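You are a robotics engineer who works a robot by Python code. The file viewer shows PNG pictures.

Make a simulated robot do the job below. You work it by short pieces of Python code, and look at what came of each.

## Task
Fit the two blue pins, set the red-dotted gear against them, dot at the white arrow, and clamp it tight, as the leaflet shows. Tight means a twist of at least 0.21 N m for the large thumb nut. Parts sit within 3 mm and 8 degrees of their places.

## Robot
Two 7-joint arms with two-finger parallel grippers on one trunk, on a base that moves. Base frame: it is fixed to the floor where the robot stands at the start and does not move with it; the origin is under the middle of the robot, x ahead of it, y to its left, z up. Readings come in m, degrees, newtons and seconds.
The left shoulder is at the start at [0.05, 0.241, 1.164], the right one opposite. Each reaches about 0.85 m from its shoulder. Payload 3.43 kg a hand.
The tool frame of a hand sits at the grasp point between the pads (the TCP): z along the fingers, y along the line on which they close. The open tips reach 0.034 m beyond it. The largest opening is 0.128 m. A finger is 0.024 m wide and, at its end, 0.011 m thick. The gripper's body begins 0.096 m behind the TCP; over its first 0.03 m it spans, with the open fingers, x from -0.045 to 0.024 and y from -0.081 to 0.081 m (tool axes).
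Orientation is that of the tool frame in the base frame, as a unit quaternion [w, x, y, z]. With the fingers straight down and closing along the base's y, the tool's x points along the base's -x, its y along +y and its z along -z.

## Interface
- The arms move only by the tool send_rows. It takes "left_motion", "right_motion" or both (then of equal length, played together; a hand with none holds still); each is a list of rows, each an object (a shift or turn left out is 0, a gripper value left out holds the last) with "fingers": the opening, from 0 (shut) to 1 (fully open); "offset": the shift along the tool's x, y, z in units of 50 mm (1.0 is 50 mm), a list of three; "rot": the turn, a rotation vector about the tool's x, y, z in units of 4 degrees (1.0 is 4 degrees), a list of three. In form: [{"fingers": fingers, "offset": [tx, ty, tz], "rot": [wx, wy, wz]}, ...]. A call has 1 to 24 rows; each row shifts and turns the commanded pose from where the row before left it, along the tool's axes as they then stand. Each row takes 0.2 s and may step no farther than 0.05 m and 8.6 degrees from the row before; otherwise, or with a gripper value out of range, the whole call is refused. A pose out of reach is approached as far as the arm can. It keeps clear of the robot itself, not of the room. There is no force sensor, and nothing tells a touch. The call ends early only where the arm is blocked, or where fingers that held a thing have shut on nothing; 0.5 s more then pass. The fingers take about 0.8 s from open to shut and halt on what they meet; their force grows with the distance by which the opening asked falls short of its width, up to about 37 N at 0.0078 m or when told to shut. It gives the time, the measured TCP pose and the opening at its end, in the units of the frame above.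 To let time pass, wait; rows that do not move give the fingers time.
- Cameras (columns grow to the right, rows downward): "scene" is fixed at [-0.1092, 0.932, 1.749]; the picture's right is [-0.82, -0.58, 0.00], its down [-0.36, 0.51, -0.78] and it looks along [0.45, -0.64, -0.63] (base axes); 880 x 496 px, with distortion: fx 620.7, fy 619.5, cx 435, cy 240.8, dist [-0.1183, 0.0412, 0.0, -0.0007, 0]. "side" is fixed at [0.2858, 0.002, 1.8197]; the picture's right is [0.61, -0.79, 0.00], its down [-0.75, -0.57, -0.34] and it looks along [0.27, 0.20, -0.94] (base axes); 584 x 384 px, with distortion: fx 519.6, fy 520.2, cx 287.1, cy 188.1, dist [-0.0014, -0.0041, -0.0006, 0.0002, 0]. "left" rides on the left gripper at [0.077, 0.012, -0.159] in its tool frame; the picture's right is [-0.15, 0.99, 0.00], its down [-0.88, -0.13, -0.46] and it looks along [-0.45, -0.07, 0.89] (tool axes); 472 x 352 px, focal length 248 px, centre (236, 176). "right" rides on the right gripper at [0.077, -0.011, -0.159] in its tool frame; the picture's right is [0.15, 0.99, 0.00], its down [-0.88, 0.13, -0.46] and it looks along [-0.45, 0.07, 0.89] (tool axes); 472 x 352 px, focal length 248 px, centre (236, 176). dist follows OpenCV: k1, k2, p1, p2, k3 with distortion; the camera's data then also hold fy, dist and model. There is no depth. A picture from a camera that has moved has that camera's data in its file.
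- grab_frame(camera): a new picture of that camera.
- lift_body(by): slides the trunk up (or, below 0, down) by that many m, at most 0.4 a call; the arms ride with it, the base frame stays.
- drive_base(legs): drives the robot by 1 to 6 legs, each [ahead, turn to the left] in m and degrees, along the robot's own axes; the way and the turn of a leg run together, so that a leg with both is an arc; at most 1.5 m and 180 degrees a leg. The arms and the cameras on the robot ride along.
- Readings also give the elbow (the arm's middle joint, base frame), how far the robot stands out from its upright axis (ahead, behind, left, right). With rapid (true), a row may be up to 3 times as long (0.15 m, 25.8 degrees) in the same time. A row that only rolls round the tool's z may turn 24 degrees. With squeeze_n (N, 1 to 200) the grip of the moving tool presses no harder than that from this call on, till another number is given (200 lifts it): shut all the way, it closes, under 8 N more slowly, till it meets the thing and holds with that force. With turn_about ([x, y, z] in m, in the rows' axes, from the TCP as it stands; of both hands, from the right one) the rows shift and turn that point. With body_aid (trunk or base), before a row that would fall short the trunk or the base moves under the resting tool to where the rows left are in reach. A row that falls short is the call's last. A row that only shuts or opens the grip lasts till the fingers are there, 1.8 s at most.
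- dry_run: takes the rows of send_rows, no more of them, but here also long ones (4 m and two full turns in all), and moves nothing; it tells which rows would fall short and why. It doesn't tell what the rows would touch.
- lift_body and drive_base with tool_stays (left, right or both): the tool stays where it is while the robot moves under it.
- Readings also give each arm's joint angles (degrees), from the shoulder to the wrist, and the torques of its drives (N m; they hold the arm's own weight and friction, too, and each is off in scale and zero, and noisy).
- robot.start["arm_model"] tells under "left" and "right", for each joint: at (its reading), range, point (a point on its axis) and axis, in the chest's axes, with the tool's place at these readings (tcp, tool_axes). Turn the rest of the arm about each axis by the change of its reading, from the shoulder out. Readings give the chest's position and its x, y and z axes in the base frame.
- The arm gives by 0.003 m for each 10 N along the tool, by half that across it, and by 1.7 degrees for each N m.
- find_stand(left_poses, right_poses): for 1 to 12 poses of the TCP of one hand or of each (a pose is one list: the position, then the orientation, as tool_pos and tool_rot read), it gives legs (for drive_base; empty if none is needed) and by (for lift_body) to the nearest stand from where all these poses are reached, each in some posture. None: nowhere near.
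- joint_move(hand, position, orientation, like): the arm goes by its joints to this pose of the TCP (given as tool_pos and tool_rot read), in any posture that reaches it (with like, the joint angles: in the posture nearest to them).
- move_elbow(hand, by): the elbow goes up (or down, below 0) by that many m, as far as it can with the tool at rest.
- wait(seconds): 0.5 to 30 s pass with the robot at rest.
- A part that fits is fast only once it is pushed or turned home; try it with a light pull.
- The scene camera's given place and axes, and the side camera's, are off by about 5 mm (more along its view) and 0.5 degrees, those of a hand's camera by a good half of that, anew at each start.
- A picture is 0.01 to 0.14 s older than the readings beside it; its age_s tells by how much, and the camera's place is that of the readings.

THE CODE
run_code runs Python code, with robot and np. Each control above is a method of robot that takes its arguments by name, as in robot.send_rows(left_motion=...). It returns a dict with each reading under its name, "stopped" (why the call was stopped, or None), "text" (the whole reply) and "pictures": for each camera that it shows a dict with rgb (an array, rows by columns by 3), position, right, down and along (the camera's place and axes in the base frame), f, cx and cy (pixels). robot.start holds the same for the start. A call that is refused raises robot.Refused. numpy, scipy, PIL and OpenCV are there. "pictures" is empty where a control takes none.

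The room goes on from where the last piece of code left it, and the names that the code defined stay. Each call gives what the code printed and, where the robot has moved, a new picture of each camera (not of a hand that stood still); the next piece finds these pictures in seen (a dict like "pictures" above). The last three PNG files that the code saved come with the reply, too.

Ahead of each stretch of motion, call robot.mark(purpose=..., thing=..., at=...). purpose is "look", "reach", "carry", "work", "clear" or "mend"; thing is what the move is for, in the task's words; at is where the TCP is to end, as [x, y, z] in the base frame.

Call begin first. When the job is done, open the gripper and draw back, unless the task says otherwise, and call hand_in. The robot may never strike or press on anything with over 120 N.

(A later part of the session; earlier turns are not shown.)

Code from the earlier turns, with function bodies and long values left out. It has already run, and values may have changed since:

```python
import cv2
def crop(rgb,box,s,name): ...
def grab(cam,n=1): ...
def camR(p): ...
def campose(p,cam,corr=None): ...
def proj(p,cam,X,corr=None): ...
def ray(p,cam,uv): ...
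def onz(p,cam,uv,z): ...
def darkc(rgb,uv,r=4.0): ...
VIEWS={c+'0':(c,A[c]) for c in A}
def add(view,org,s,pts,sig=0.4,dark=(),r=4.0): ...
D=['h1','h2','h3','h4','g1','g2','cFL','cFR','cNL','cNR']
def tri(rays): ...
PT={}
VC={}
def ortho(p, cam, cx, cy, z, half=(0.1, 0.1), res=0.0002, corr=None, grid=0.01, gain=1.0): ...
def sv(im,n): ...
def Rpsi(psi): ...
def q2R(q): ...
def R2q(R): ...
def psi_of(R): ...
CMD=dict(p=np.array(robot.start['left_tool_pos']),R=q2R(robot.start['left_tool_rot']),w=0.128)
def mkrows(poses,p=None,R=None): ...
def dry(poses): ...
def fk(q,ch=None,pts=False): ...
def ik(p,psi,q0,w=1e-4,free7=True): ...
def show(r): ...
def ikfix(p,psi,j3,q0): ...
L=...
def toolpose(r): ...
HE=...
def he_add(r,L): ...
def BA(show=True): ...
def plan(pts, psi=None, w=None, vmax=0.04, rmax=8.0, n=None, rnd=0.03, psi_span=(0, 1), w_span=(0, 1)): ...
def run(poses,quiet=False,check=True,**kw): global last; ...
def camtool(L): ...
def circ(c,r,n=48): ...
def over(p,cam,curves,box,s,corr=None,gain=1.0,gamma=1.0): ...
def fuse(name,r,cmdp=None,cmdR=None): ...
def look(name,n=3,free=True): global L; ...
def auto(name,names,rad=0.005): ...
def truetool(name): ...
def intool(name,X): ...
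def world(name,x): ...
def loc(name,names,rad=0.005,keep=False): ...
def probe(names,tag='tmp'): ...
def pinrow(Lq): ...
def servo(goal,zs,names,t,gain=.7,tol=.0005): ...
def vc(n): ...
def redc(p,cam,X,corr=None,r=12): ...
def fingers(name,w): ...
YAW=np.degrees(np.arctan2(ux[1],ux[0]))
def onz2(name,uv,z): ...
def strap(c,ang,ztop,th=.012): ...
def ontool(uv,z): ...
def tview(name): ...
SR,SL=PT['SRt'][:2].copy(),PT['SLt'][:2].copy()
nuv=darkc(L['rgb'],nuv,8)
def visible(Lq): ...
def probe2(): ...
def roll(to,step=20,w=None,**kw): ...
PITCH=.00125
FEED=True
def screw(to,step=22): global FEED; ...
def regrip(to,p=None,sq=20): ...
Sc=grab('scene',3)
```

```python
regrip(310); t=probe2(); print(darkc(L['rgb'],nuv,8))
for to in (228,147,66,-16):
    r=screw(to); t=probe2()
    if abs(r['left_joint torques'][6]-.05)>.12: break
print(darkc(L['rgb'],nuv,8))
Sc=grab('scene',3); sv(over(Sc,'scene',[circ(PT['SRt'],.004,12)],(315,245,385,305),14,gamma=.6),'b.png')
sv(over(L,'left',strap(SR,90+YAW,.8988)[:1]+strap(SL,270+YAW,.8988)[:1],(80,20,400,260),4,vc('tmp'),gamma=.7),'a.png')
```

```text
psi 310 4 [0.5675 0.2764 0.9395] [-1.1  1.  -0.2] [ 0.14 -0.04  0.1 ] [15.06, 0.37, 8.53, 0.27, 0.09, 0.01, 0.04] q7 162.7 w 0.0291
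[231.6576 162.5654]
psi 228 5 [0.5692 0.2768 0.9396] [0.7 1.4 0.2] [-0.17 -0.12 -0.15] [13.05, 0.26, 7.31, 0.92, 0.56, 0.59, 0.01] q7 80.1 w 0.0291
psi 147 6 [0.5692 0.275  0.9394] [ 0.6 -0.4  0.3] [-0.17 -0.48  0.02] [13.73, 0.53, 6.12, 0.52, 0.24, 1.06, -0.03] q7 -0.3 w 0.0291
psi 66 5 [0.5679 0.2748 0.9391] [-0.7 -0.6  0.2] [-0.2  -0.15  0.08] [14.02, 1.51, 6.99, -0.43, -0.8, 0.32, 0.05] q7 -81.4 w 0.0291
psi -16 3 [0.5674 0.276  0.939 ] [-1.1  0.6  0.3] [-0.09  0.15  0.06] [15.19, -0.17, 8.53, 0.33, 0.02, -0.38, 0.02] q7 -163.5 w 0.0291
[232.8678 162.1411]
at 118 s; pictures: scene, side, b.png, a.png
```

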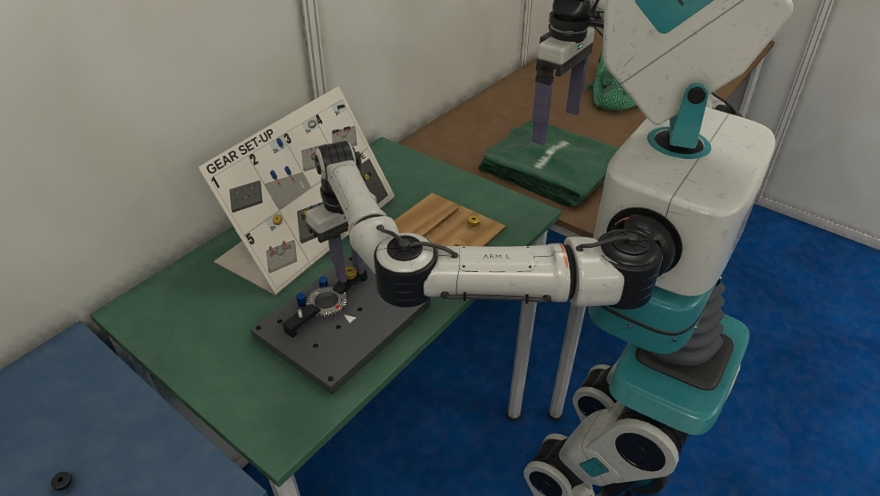

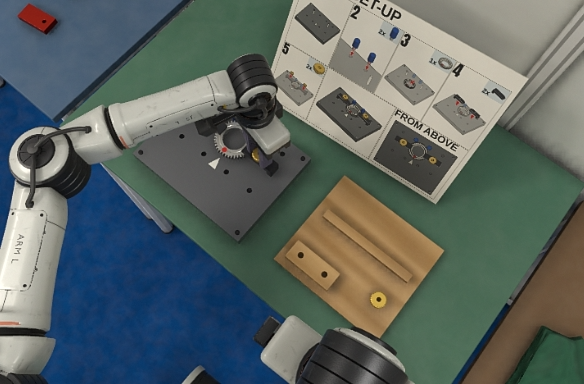

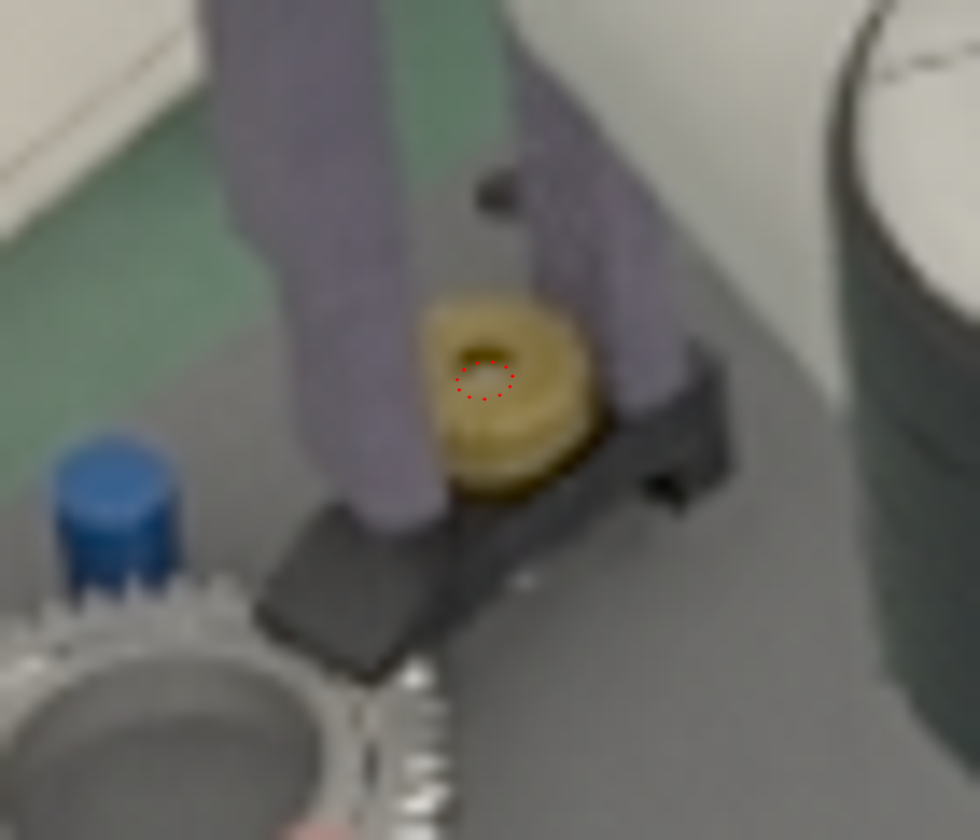

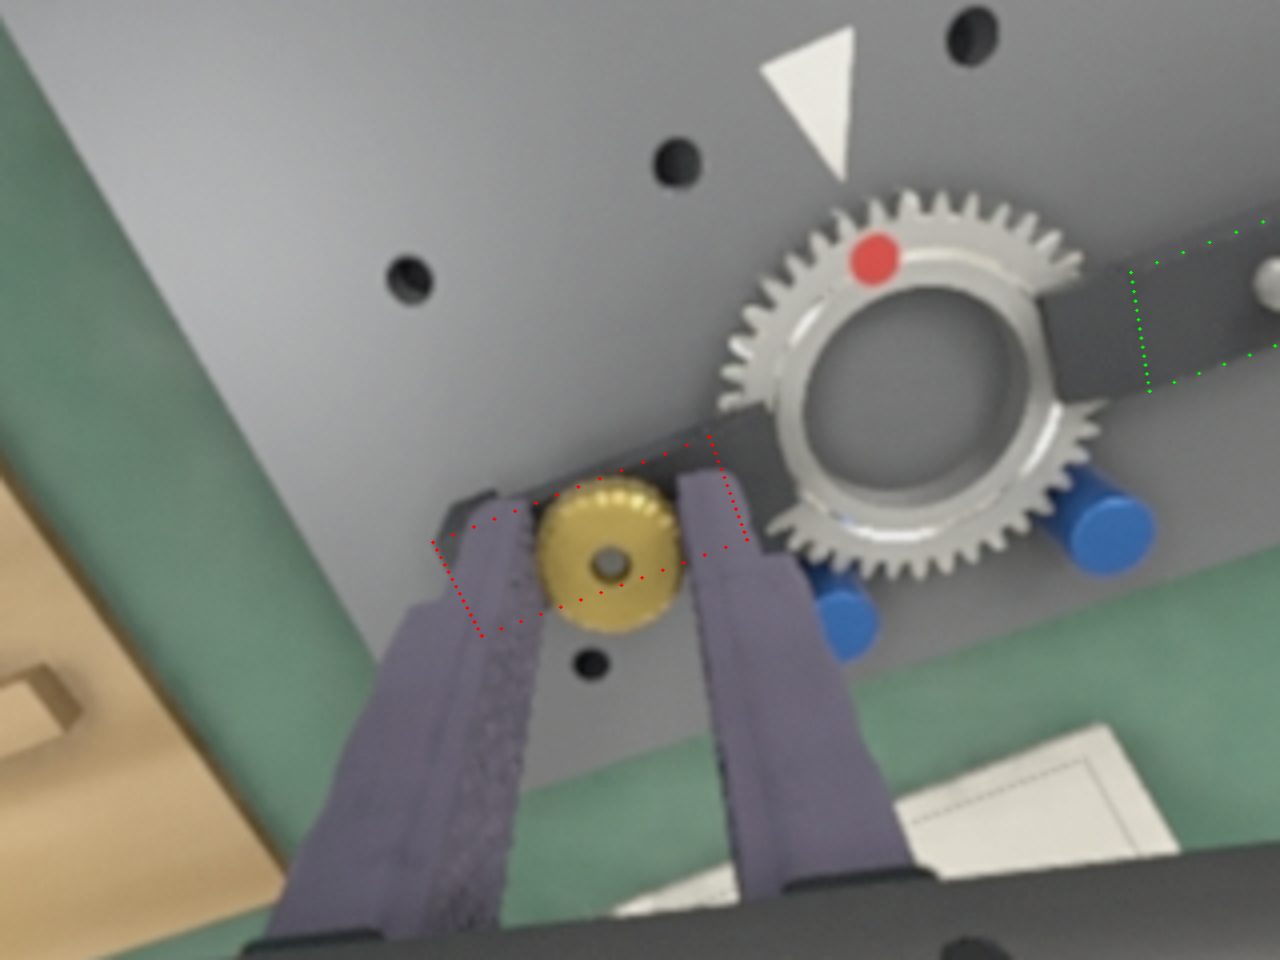

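```python
PITCH=.001
regrip(310,CMD['p']+[.0005,-.0004,.0005]); t=probe2(); print(darkc(L['rgb'],nuv,8))
for to in (228,147,66,-16):
    r=screw(to); t=probe2()
    if abs(r['left_joint torques'][6]-.05)>.12: break
Sc=grab('scene',3); sv(over(Sc,'scene',[circ(PT['SRt'],.004,12)],(315,245,385,305),14,gamma=.6),'b.png')
sv(over(L,'left',strap(SR,90+YAW,.8988)[:1]+strap(SL,270+YAW,.8988)[:1],(80,20,400,260),4,vc('tmp'),gamma=.7),'a.png')
```

```text
psi 310 4 [0.5681 0.2758 0.9378] [-1.   0.8 -1.3] [-0.13 -0.15  0.39] [14.89, 0.18, 8.36, 0.23, -0.07, 0.05, 0.06] q7 162.9 w 0.0291
[231.3976 161.6792]
psi 228 5 [0.5686 0.2759 0.9378] [-0.5  0.9 -1.1] [-0.12  0.05  0.07] [15.12, 0.22, 8.39, 0.45, -0.21, -0.03, 0.03] q7 80.4 w 0.0291
psi 147 6 [0.5686 0.2755 0.9378] [-0.4  0.5 -0.8] [ 0.03 -0.18  0.37] [14.89, 0.15, 8.49, 0.54, 0.02, 0.04, -0.02] q7 -0.1 w 0.0284
psi 66 5 [0.5684 0.2757 0.9377] [-0.6  0.7 -0.7] [-0.16  0.12  0.84] [14.98, -0.09, 8.73, 0.64, -0.15, 0.0, -0.21] q7 -81.0 w 0.0291
at 127 s; pictures: scene, left, side, b.png, a.png
```

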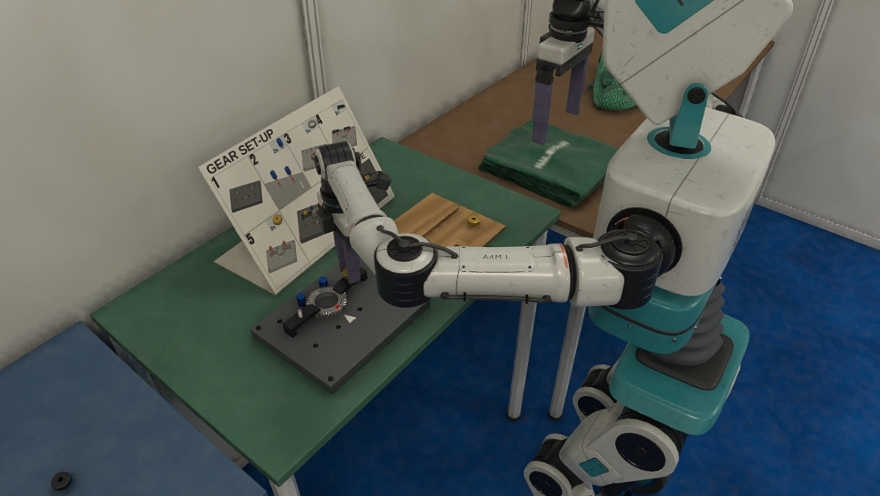

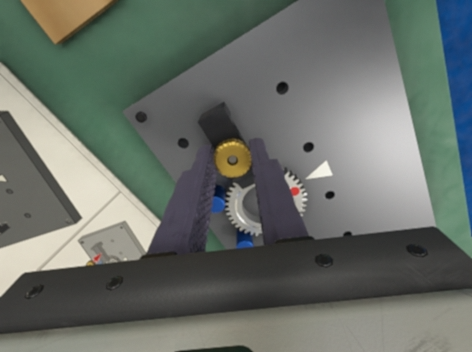

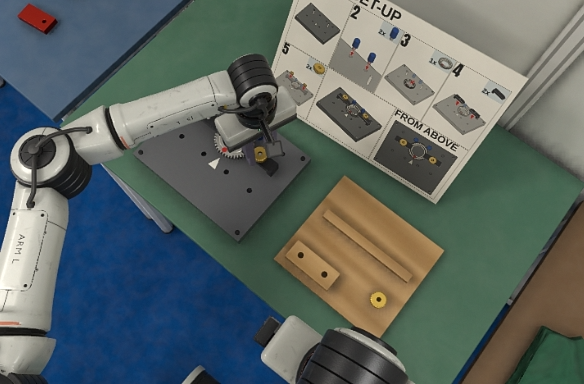

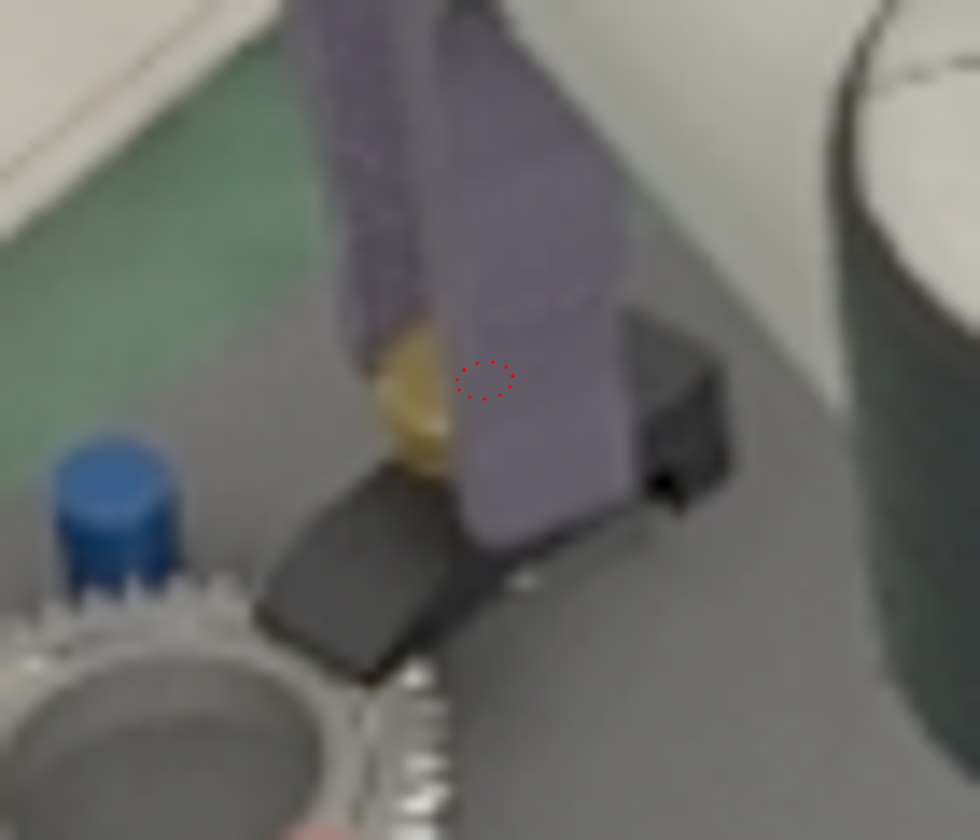

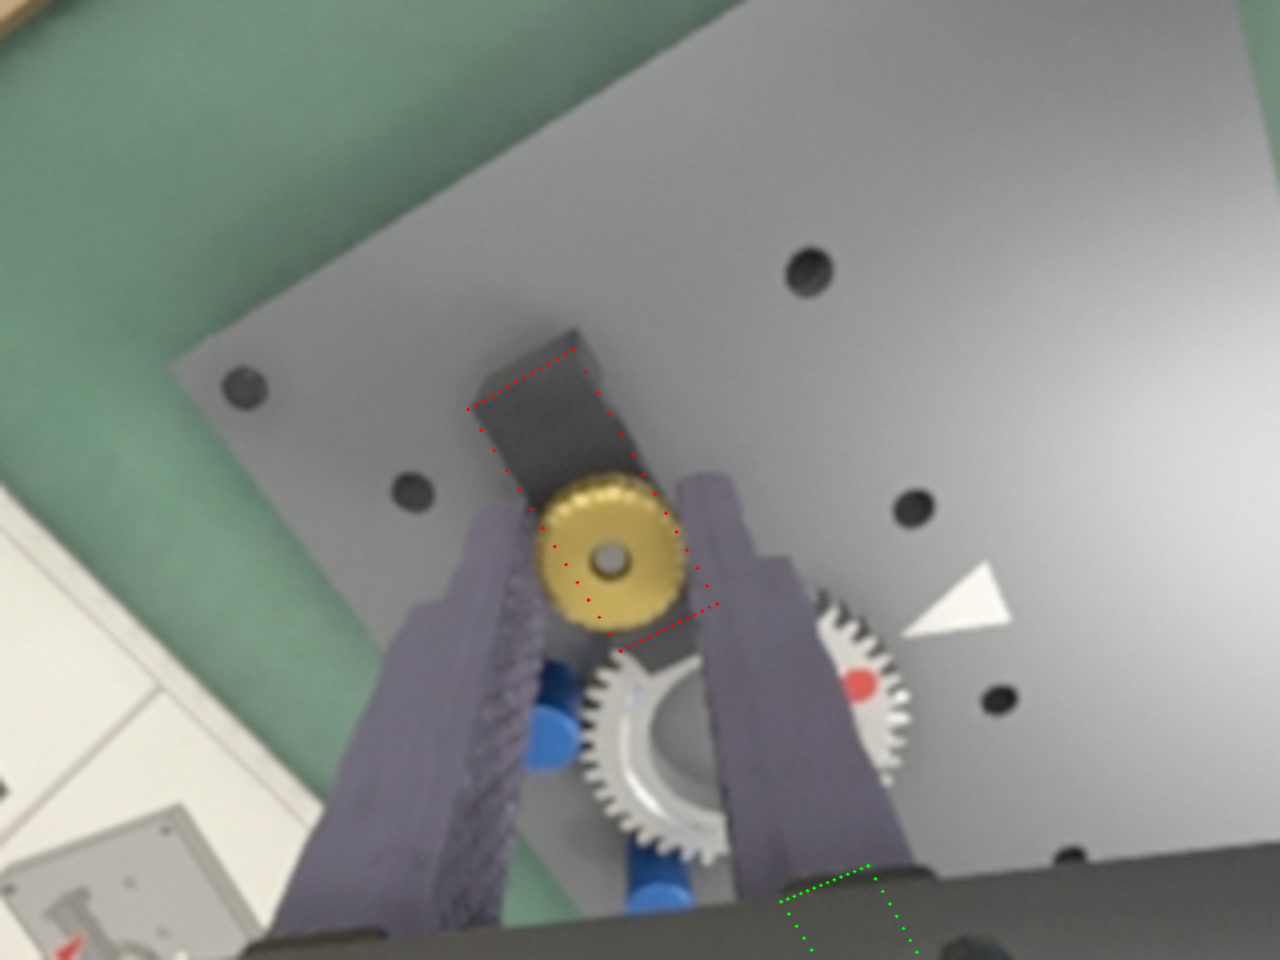

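```python
def polar(name,c,z,r0=.0125,r1=.0152):
    a=np.radians(np.arange(0,360,.5)); rr=np.linspace(r0,r1,24)
    G=np.stack([c[0]+rr[:,None]*np.cos(a),c[1]+rr[:,None]*np.sin(a),np.full((24,720),z)],-1)
    uv=(proj(VIEWS[name][1],'left',G,vc(name))-.5).astype(np.float32)
    return cv2.remap(np.asarray(VIEWS[name][1]['rgb'],np.float32),uv[...,0],uv[...,1],cv2.INTER_CUBIC)
strips=[polar('tmp',SR,.9158)]
p=CMD['p'].copy()
for i in range(6):
    r=run([(p,CMD['psi']-5,0.0)],quiet=True,squeeze_n=200); probe2(); strips.append(polar('tmp',SR,.9158))
    if r['left_joint torques'][6]<-.33: break
sv(cv2.resize(np.clip(np.vstack(strips)*1.2,0,255).astype(np.uint8),None,fx=2,fy=2,interpolation=cv2.INTER_CUBIC),'b.png')
sv(over(L,'left',strap(SR,90+YAW,.8988)[:1],(150,80,330,250),6,vc('tmp'),gamma=.7),'a.png')
```

```text
psi 61 4 [0.5683 0.2753 0.9378] [-0.7  0.3 -0.6] [-0.1   0.24  1.01] [15.72, -0.25, 9.16, 1.12, -0.18, -0.55, -0.18] q7 -85.8 w 0.0287
psi 56 6 [0.5686 0.2759 0.9378] [-0.4  0.9 -0.7] [-0.11  0.31  1.02] [15.68, -0.32, 8.68, 0.37, -0.45, -0.3, -0.28] q7 -90.9 w 0.029
psi 51 5 [0.5684 0.2757 0.9377] [-0.7  0.7 -0.7] [ 0.15 -0.03  0.6 ] [15.09, -0.11, 8.99, 0.27, -0.18, -0.1, -0.21] q7 -95.9 w 0.0291
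psi 46 5 [0.5684 0.2757 0.9377] [-0.7  0.7 -0.7] [ 0.12 -0.15  0.78] [14.97, 0.58, 8.57, 0.97, -0.06, -0.08, -0.14] q7 -100.8 w 0.0288
psi 41 5 [0.5684 0.2758 0.9377] [-0.7  0.8 -0.7] [ 0.02 -0.12  0.85] [13.56, -0.19, 7.82, 0.49, -0.15, -0.06, -0.21] q7 -105.7 w 0.0283
psi 36 5 [0.5685 0.2759 0.9378] [-0.6  0.9 -0.6] [ 0.01 -0.17  1.24] [14.76, 0.08, 8.39, 1.81, 0.28, 0.16, -0.41] q7 -110.3 w 0.0282
at 130 s; pictures: scene, left, side, b.png, a.png
```

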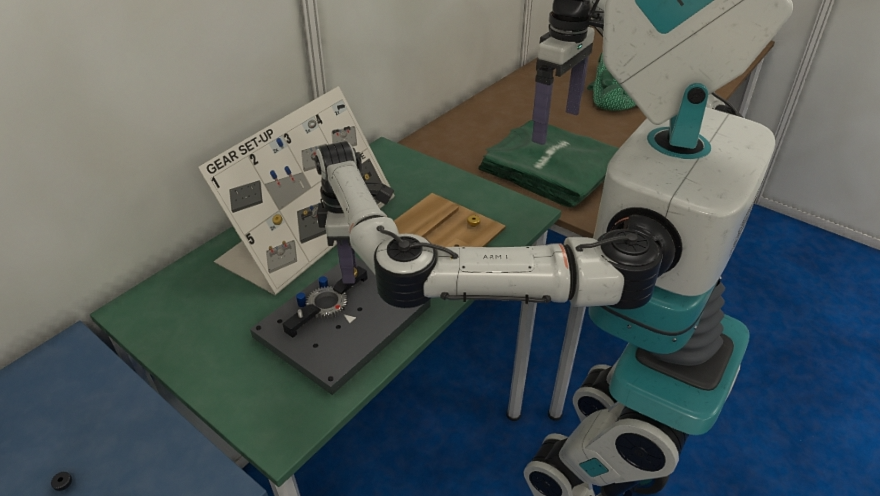

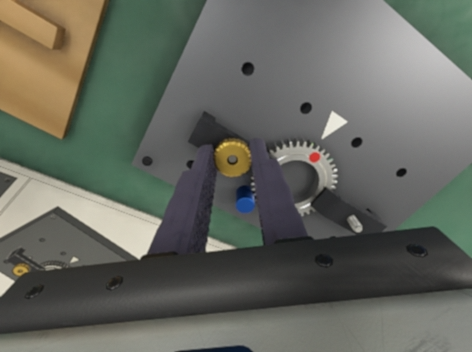

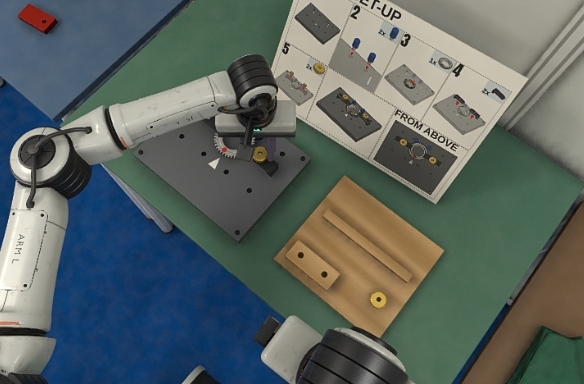

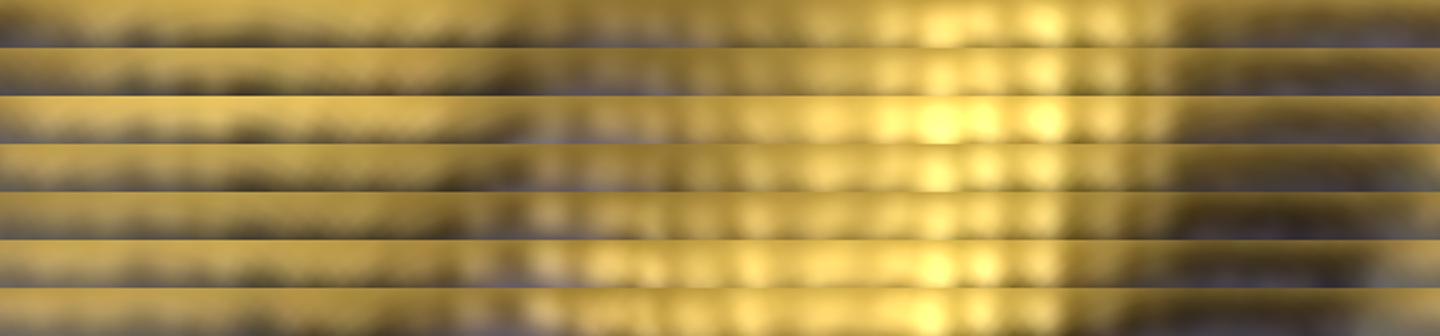

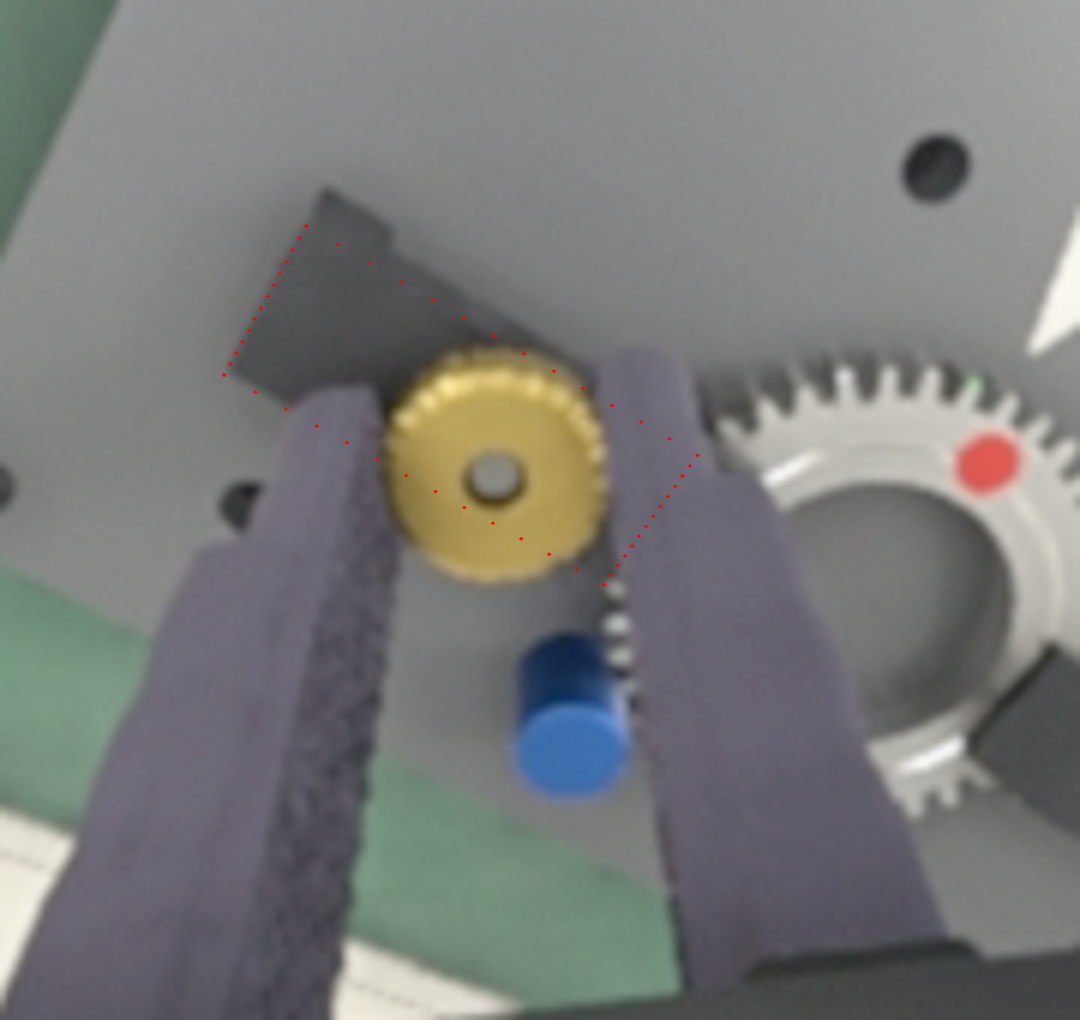

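```python
N2=PT['n2'][:2].copy(); PSI0=330
a=dry([((*CMD['p'][:2],.975),36),((*N2,.95),180),((*N2,.8985),185),((*N2,.97),185),((*SL,.985),320),((*SL,.95),PSI0),((*SL,.945),170),((*SL,.94),4)])['text']
assert 'every row' in a
here=CMD['p'].copy()
robot.mark(purpose='clear',thing='first thumb nut',at=[*here[:2],.975])
r=run([(here,CMD['psi'],0.044)],quiet=True)
g=np.array([*N2,.8985])
robot.mark(purpose='reach',thing='second thumb nut',at=g.tolist())
P1=plan([(*here[:2],.978),(*g[:2],.955),(*g[:2],.918)],rnd=0.022,vmax=0.04,psi=185,psi_span=(.03,.97),rmax=8.55); print(len(P1))
r=run(P1)
look('o1'); VC['o1']=np.zeros(6)
uv=darkc(L['rgb'],proj(L,'left',PT['n2']),7); e=ontool(uv,camtool(L)[0][2]-PT['n2'][2]); print('nut in tool',e)
sv(over(L,'left',[circ(PT[n],.015,24) for n in('n2',)],(100,30,400,280),4,gamma=.9),'a.png')
Sc=grab('scene',6); sv(over(Sc,'scene',[circ((*SR,.9163),.015,24),circ((*SR,.8988),.008,16)],(315,245,385,305),14,gamma=.6),'b.png')
```

```text
every row is in reach
21
t 136.0 stop None pos [0.4862, -0.0604, 0.9183] err mm [ 0.1 -0.4  0.3] rot err [ 0.23  0.01 -0.07] w 0.0441
   q [88.8, -1.8, -90.0, 67.1, -91.2, 89.8, 73.8] tau [14.26, 0.4, 7.89, 0.35, -0.17, -0.08, 0.04] chest [-0.0006, -0.0008, 1.1639]
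tool fused [ 0.4864 -0.0594  0.9183] err [0.4 0.6 0.3] [ 0.15 -0.01 -0.02]
nut in tool [-0.0004  0.0004  0.0428]
at 136 s; pictures: scene, left, side, a.png, b.png
```

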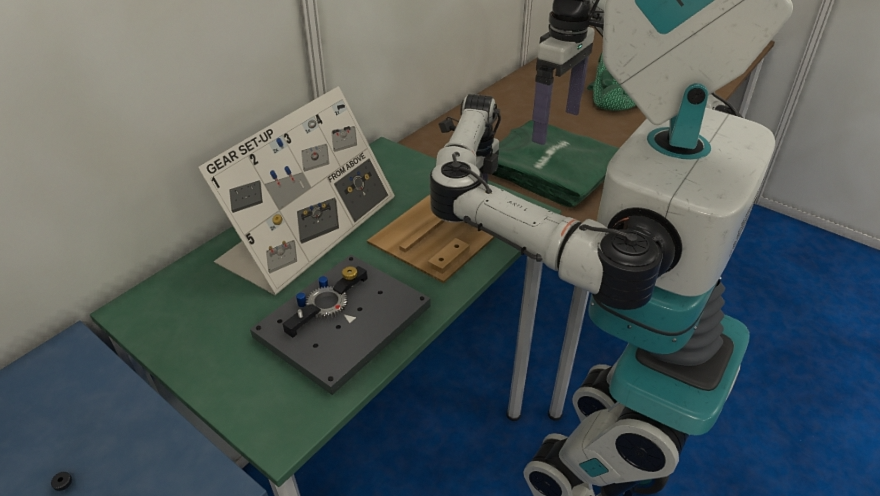

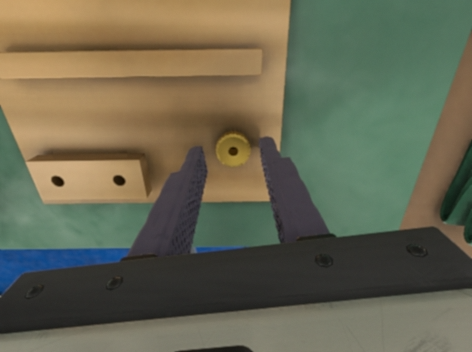

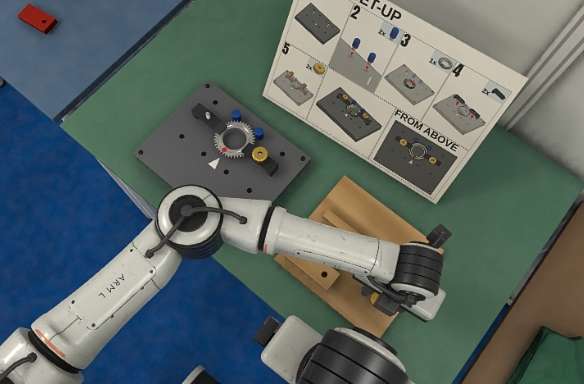

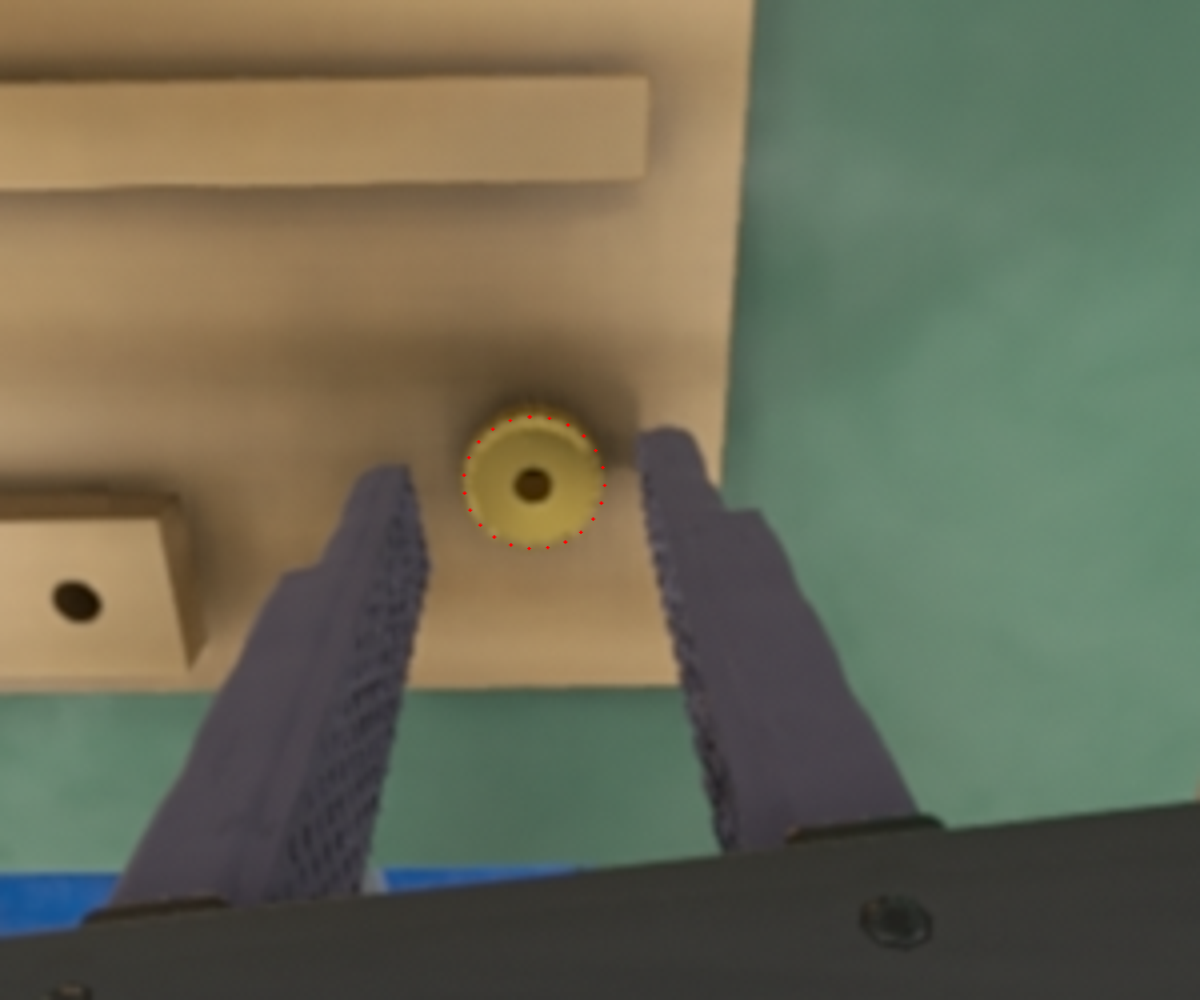

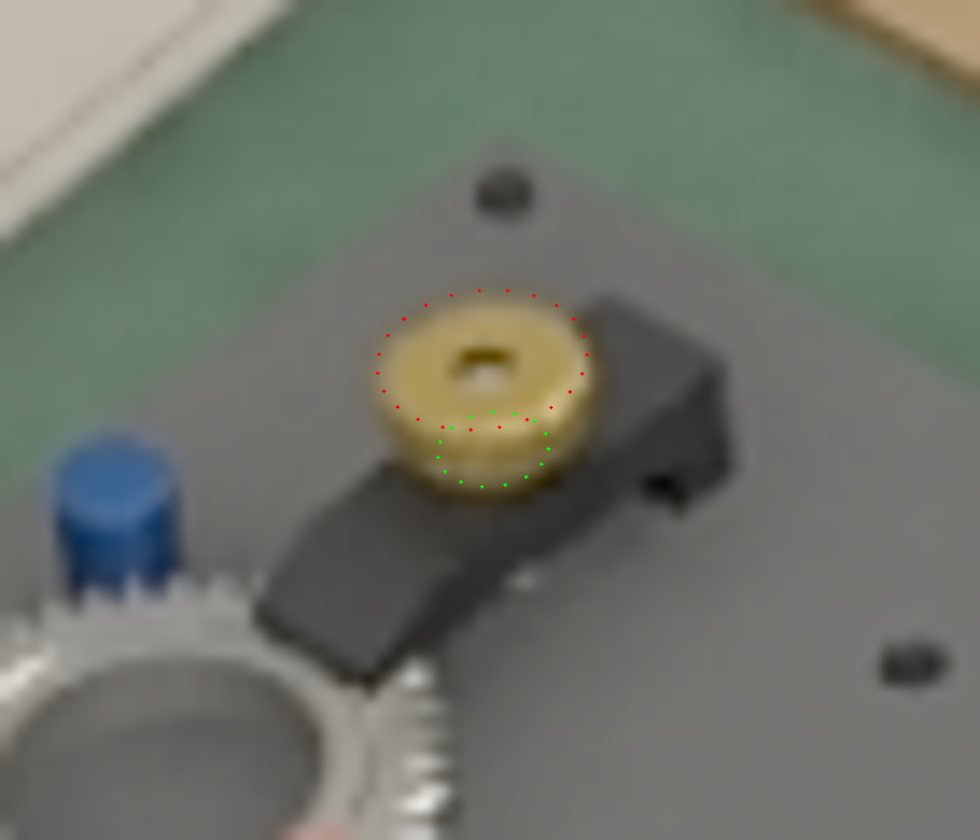

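```python
g[:2]=CMD['p'][:2]+.8*(CMD['R']@[e[0],e[1],0])[:2]
r=run(plan([g],w=.040,vmax=.012)+[(g,185,0.0)])
look('o2')
assert .024<r['left_gripper_width']<.032
zt=camtool(L)[0][2]-PT['n2'][2]
nuv=darkc(L['rgb'],proj(HE,'left',[0,0,zt]),8); hole=ontool(nuv,zt); print('hole in tool',hole,nuv); hole[1]=0
goal=SL-(Rpsi(PSI0)@hole)[:2]
robot.mark(purpose='carry',thing='second thumb nut',at=[*goal,.944])
r=run(plan([(*g[:2],.97),(*goal,.988),(*goal,.959)],rnd=0.025,vmax=0.04,psi=PSI0,psi_span=(.08,.96),rmax=8.55))
t=probe2(); print(darkc(L['rgb'],nuv,8),goal-t[:2],visible(L))
sv(over(L,'left',[circ(PT[n],.005,16) for n in D+['g3','g4']]+[circ(PT['SLt'],.004),circ(world('tmp',hole),.015,24)],(0,0,472,300),3,vc('tmp'),gamma=.8),'a.png')
```

```text
t 137.2 stop None pos [0.4872, -0.0592, 0.8982] err mm [ 1.4  1.2 -0.3] rot err [0.11 0.   0.62] w 0.029
   q [87.0, -1.9, -91.2, 66.6, -92.4, 87.9, 74.1] tau [14.71, -0.06, 8.18, 0.37, -0.09, -0.01, 0.04] chest [-0.0006, -0.0008, 1.1639]
tool fused [ 0.4873 -0.0596  0.8979] err [ 1.4  0.7 -0.6] [ 0.12 -0.    0.41]
hole in tool [-0.0002  0.0002  0.0224] [232.8201 160.634 ]
t 142.0 stop None pos [0.573, 0.4121, 0.9578] err mm [-0.7  0.6 -1.2] rot err [ 0.38 -0.34  0.2 ] w 0.029
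   q [91.8, 47.1, -86.9, 59.4, -91.5, 94.2, 162.4] tau [14.72, 0.26, 7.65, 0.51, -0.19, -0.03, 0.08] chest [-0.0005, -0.0008, 1.1639]
psi 330 5 [0.5734 0.4123 0.9577] [-0.3  0.9 -1.3] [ 0.28 -0.26  0.22] [14.72, 0.26, 7.65, 0.51, -0.19, -0.03, 0.08] q7 162.4 w 0.029
[232.6812 161.2235] [ 0.0003 -0.0009] ['g1', 'g2', 'g3', 'g4', 'cFL']
at 142 s; pictures: scene, left, side, a.png
```

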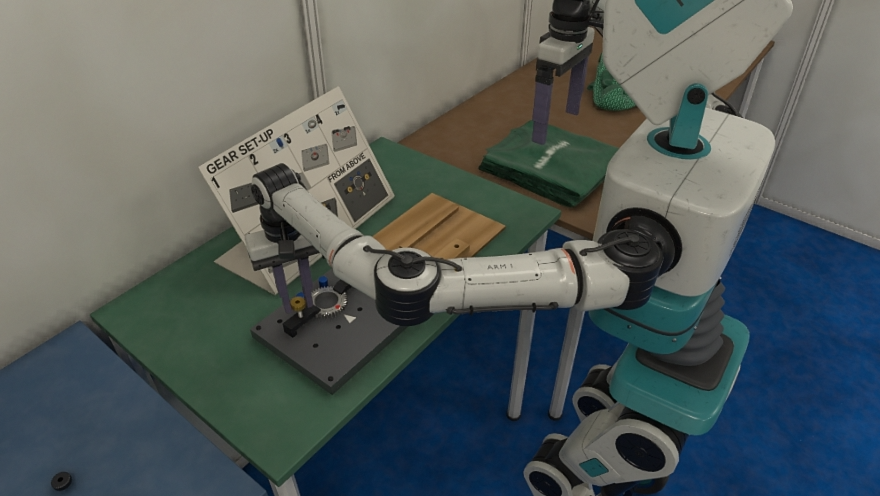

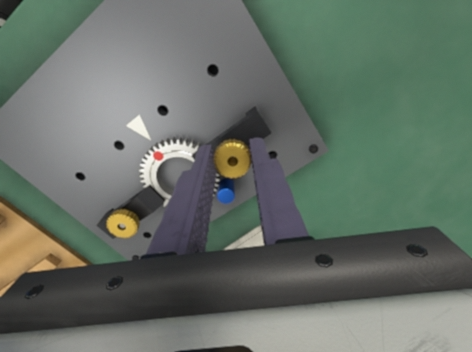

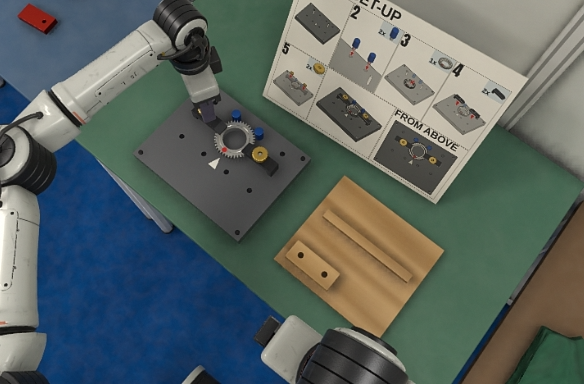

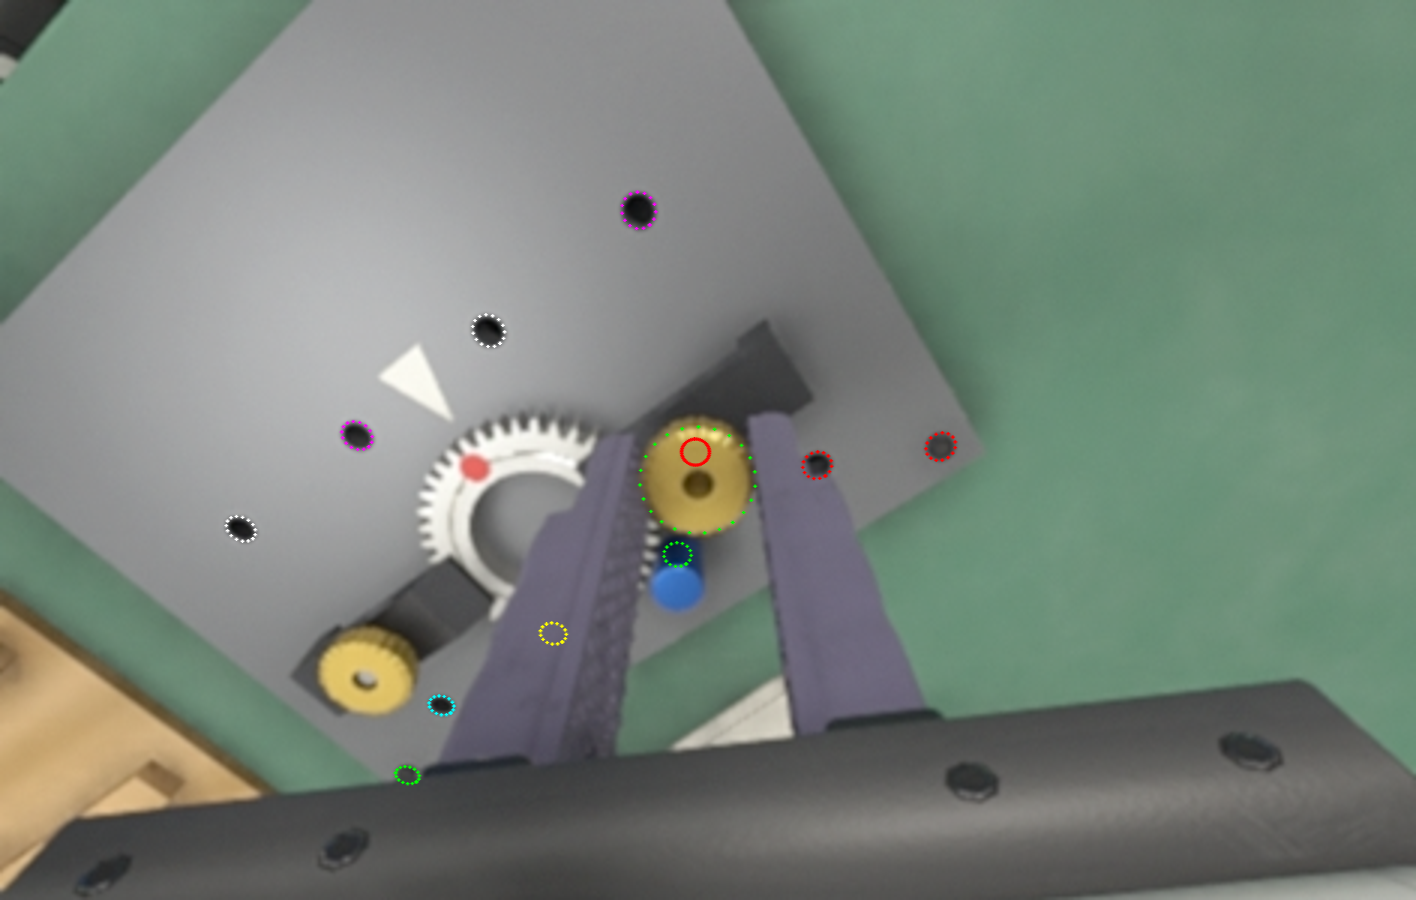

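```python
xy=CMD['p'][:2]+[.0001,-.0004]; ok=True
for zs in [(.956,.953,.951,.949),(.946,.943,.9415)]:
    r=run([((*xy,z),PSI0,None) for z in zs],quiet=True); t=probe2()
    if t[2]>.9505: ok=False; break
if ok and t[2]<.9445:
    robot.mark(purpose='work',thing='second thumb nut',at=[*xy,.939])
    PITCH=.0012
    for to in (167,4):
        r=screw(to,20.5); t=probe2()
        if abs(r['left_joint torques'][6]-.05)>.15: break
print(darkc(L['rgb'],nuv,8))
Sc=grab('scene',3); sv(over(Sc,'scene',[circ(PT['SLt'],.004,12)],(265,280,335,340),14,gamma=.6),'b.png')
```

```text
psi 330 5 [0.5736 0.4115 0.947 ] [-0.3  0.5 -2. ] [-0.04  0.16  0.11] [14.5, 0.26, 7.72, 0.08, -0.12, -0.03, -0.01] q7 162.1 w 0.029
psi 330 5 [0.5736 0.4119 0.9427] [-0.2  0.8  1.2] [0.08 0.01 0.16] [11.7, 0.1, 6.07, 1.03, 0.54, 0.31, 0.08] q7 162.2 w 0.029
psi 167 7 [0.575  0.4116 0.9421] [1.1 0.5 1.2] [ 0.01 -0.4   0.41] [11.23, 0.28, 5.14, 1.08, 0.04, 0.5, 0.06] q7 -0.6 w 0.029
psi 4 5 [0.5735 0.4116 0.9415] [-0.3  0.6  1.1] [-0.14 -0.21  0.29] [11.75, 0.02, 5.22, 0.72, -0.26, 0.12, 0.09] q7 -163.6 w 0.029
[232.5963 161.8384]
at 148 s; pictures: scene, left, side, b.png
```

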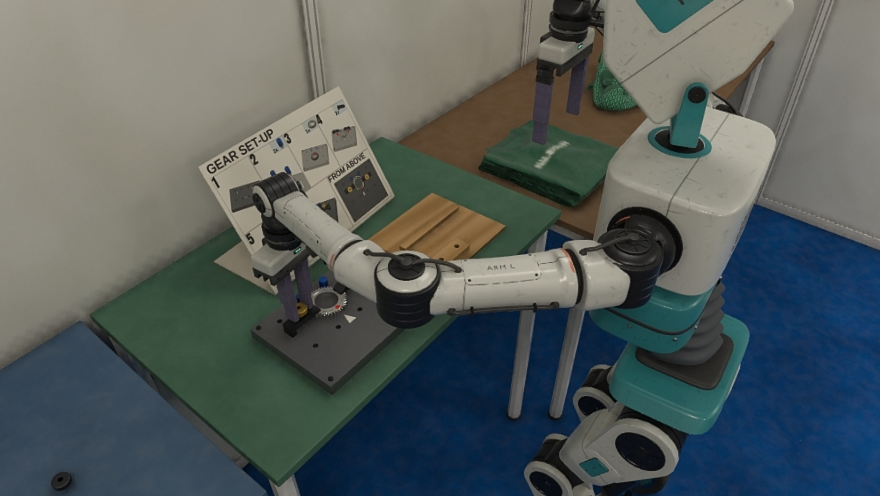

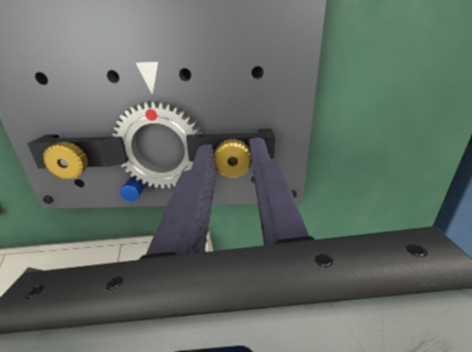

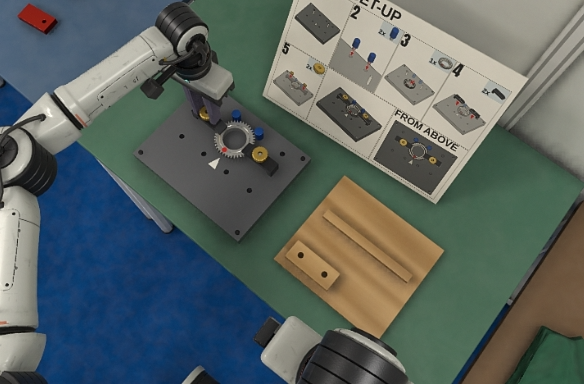

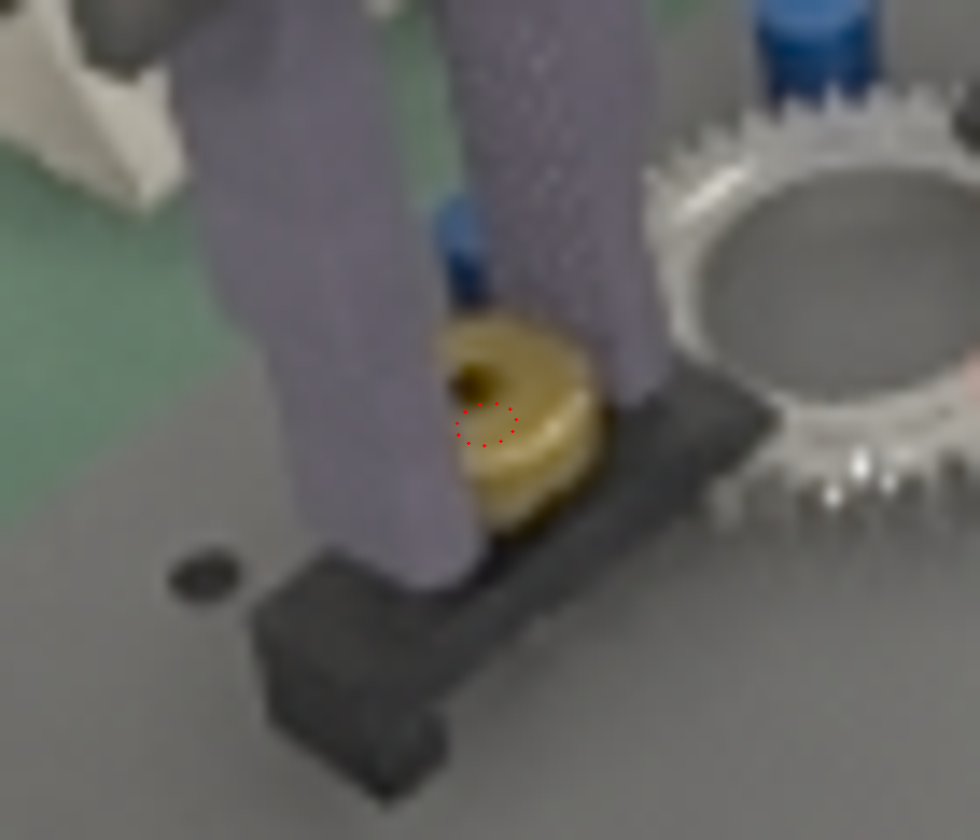

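```python
for k in range(2):
    regrip(330,CMD['p']+([0,0,.0017] if k==0 else 0)); t=probe2(); print(darkc(L['rgb'],nuv,8))
    r=screw(4); t=probe2()
    if abs(r['left_joint torques'][6]-.05)>.15: break
Sc=grab('scene',3); sv(over(Sc,'scene',[circ(PT['SLt'],.004,12)],(265,280,335,340),14,gamma=.6),'b.png')
sv(over(L,'left',strap(SR,90+YAW,.8988)[:1]+strap(SL,270+YAW,.8988)[:1],(10,50,310,230),5,vc('tmp'),gamma=.7),'a.png')
```

```text
psi 330 5 [0.5738 0.4118 0.9406] [-0.1  0.8 -1.5] [-0.1  -0.09 -0.03] [14.48, 0.89, 7.72, -0.22, -0.32, -0.08, 0.06] q7 162.0 w 0.0292
[232.6342 161.6667]
psi 4 5 [0.5736 0.4115 0.9395] [-0.2  0.5 -1.6] [-0.01 -0.4  -0.08] [12.34, 0.7, 6.22, 0.7, 0.4, 0.49, -0.02] q7 -163.8 w 0.029
psi 330 5 [0.5737 0.4119 0.9383] [-0.1  0.9 -2.7] [-0.04  0.21  0.14] [14.71, 0.44, 7.29, 0.51, -0.08, 0.03, 0.04] q7 161.9 w 0.029
[232.4208 162.6231]
psi 4 5 [0.5742 0.4116 0.9377] [ 0.4  0.5 -2.3] [-0.04 -0.17  0.34] [13.15, 0.6, 6.28, 0.88, 0.05, 0.69, 0.02] q7 -163.7 w 0.0286
at 165 s; pictures: scene, left, side, b.png, a.png
```

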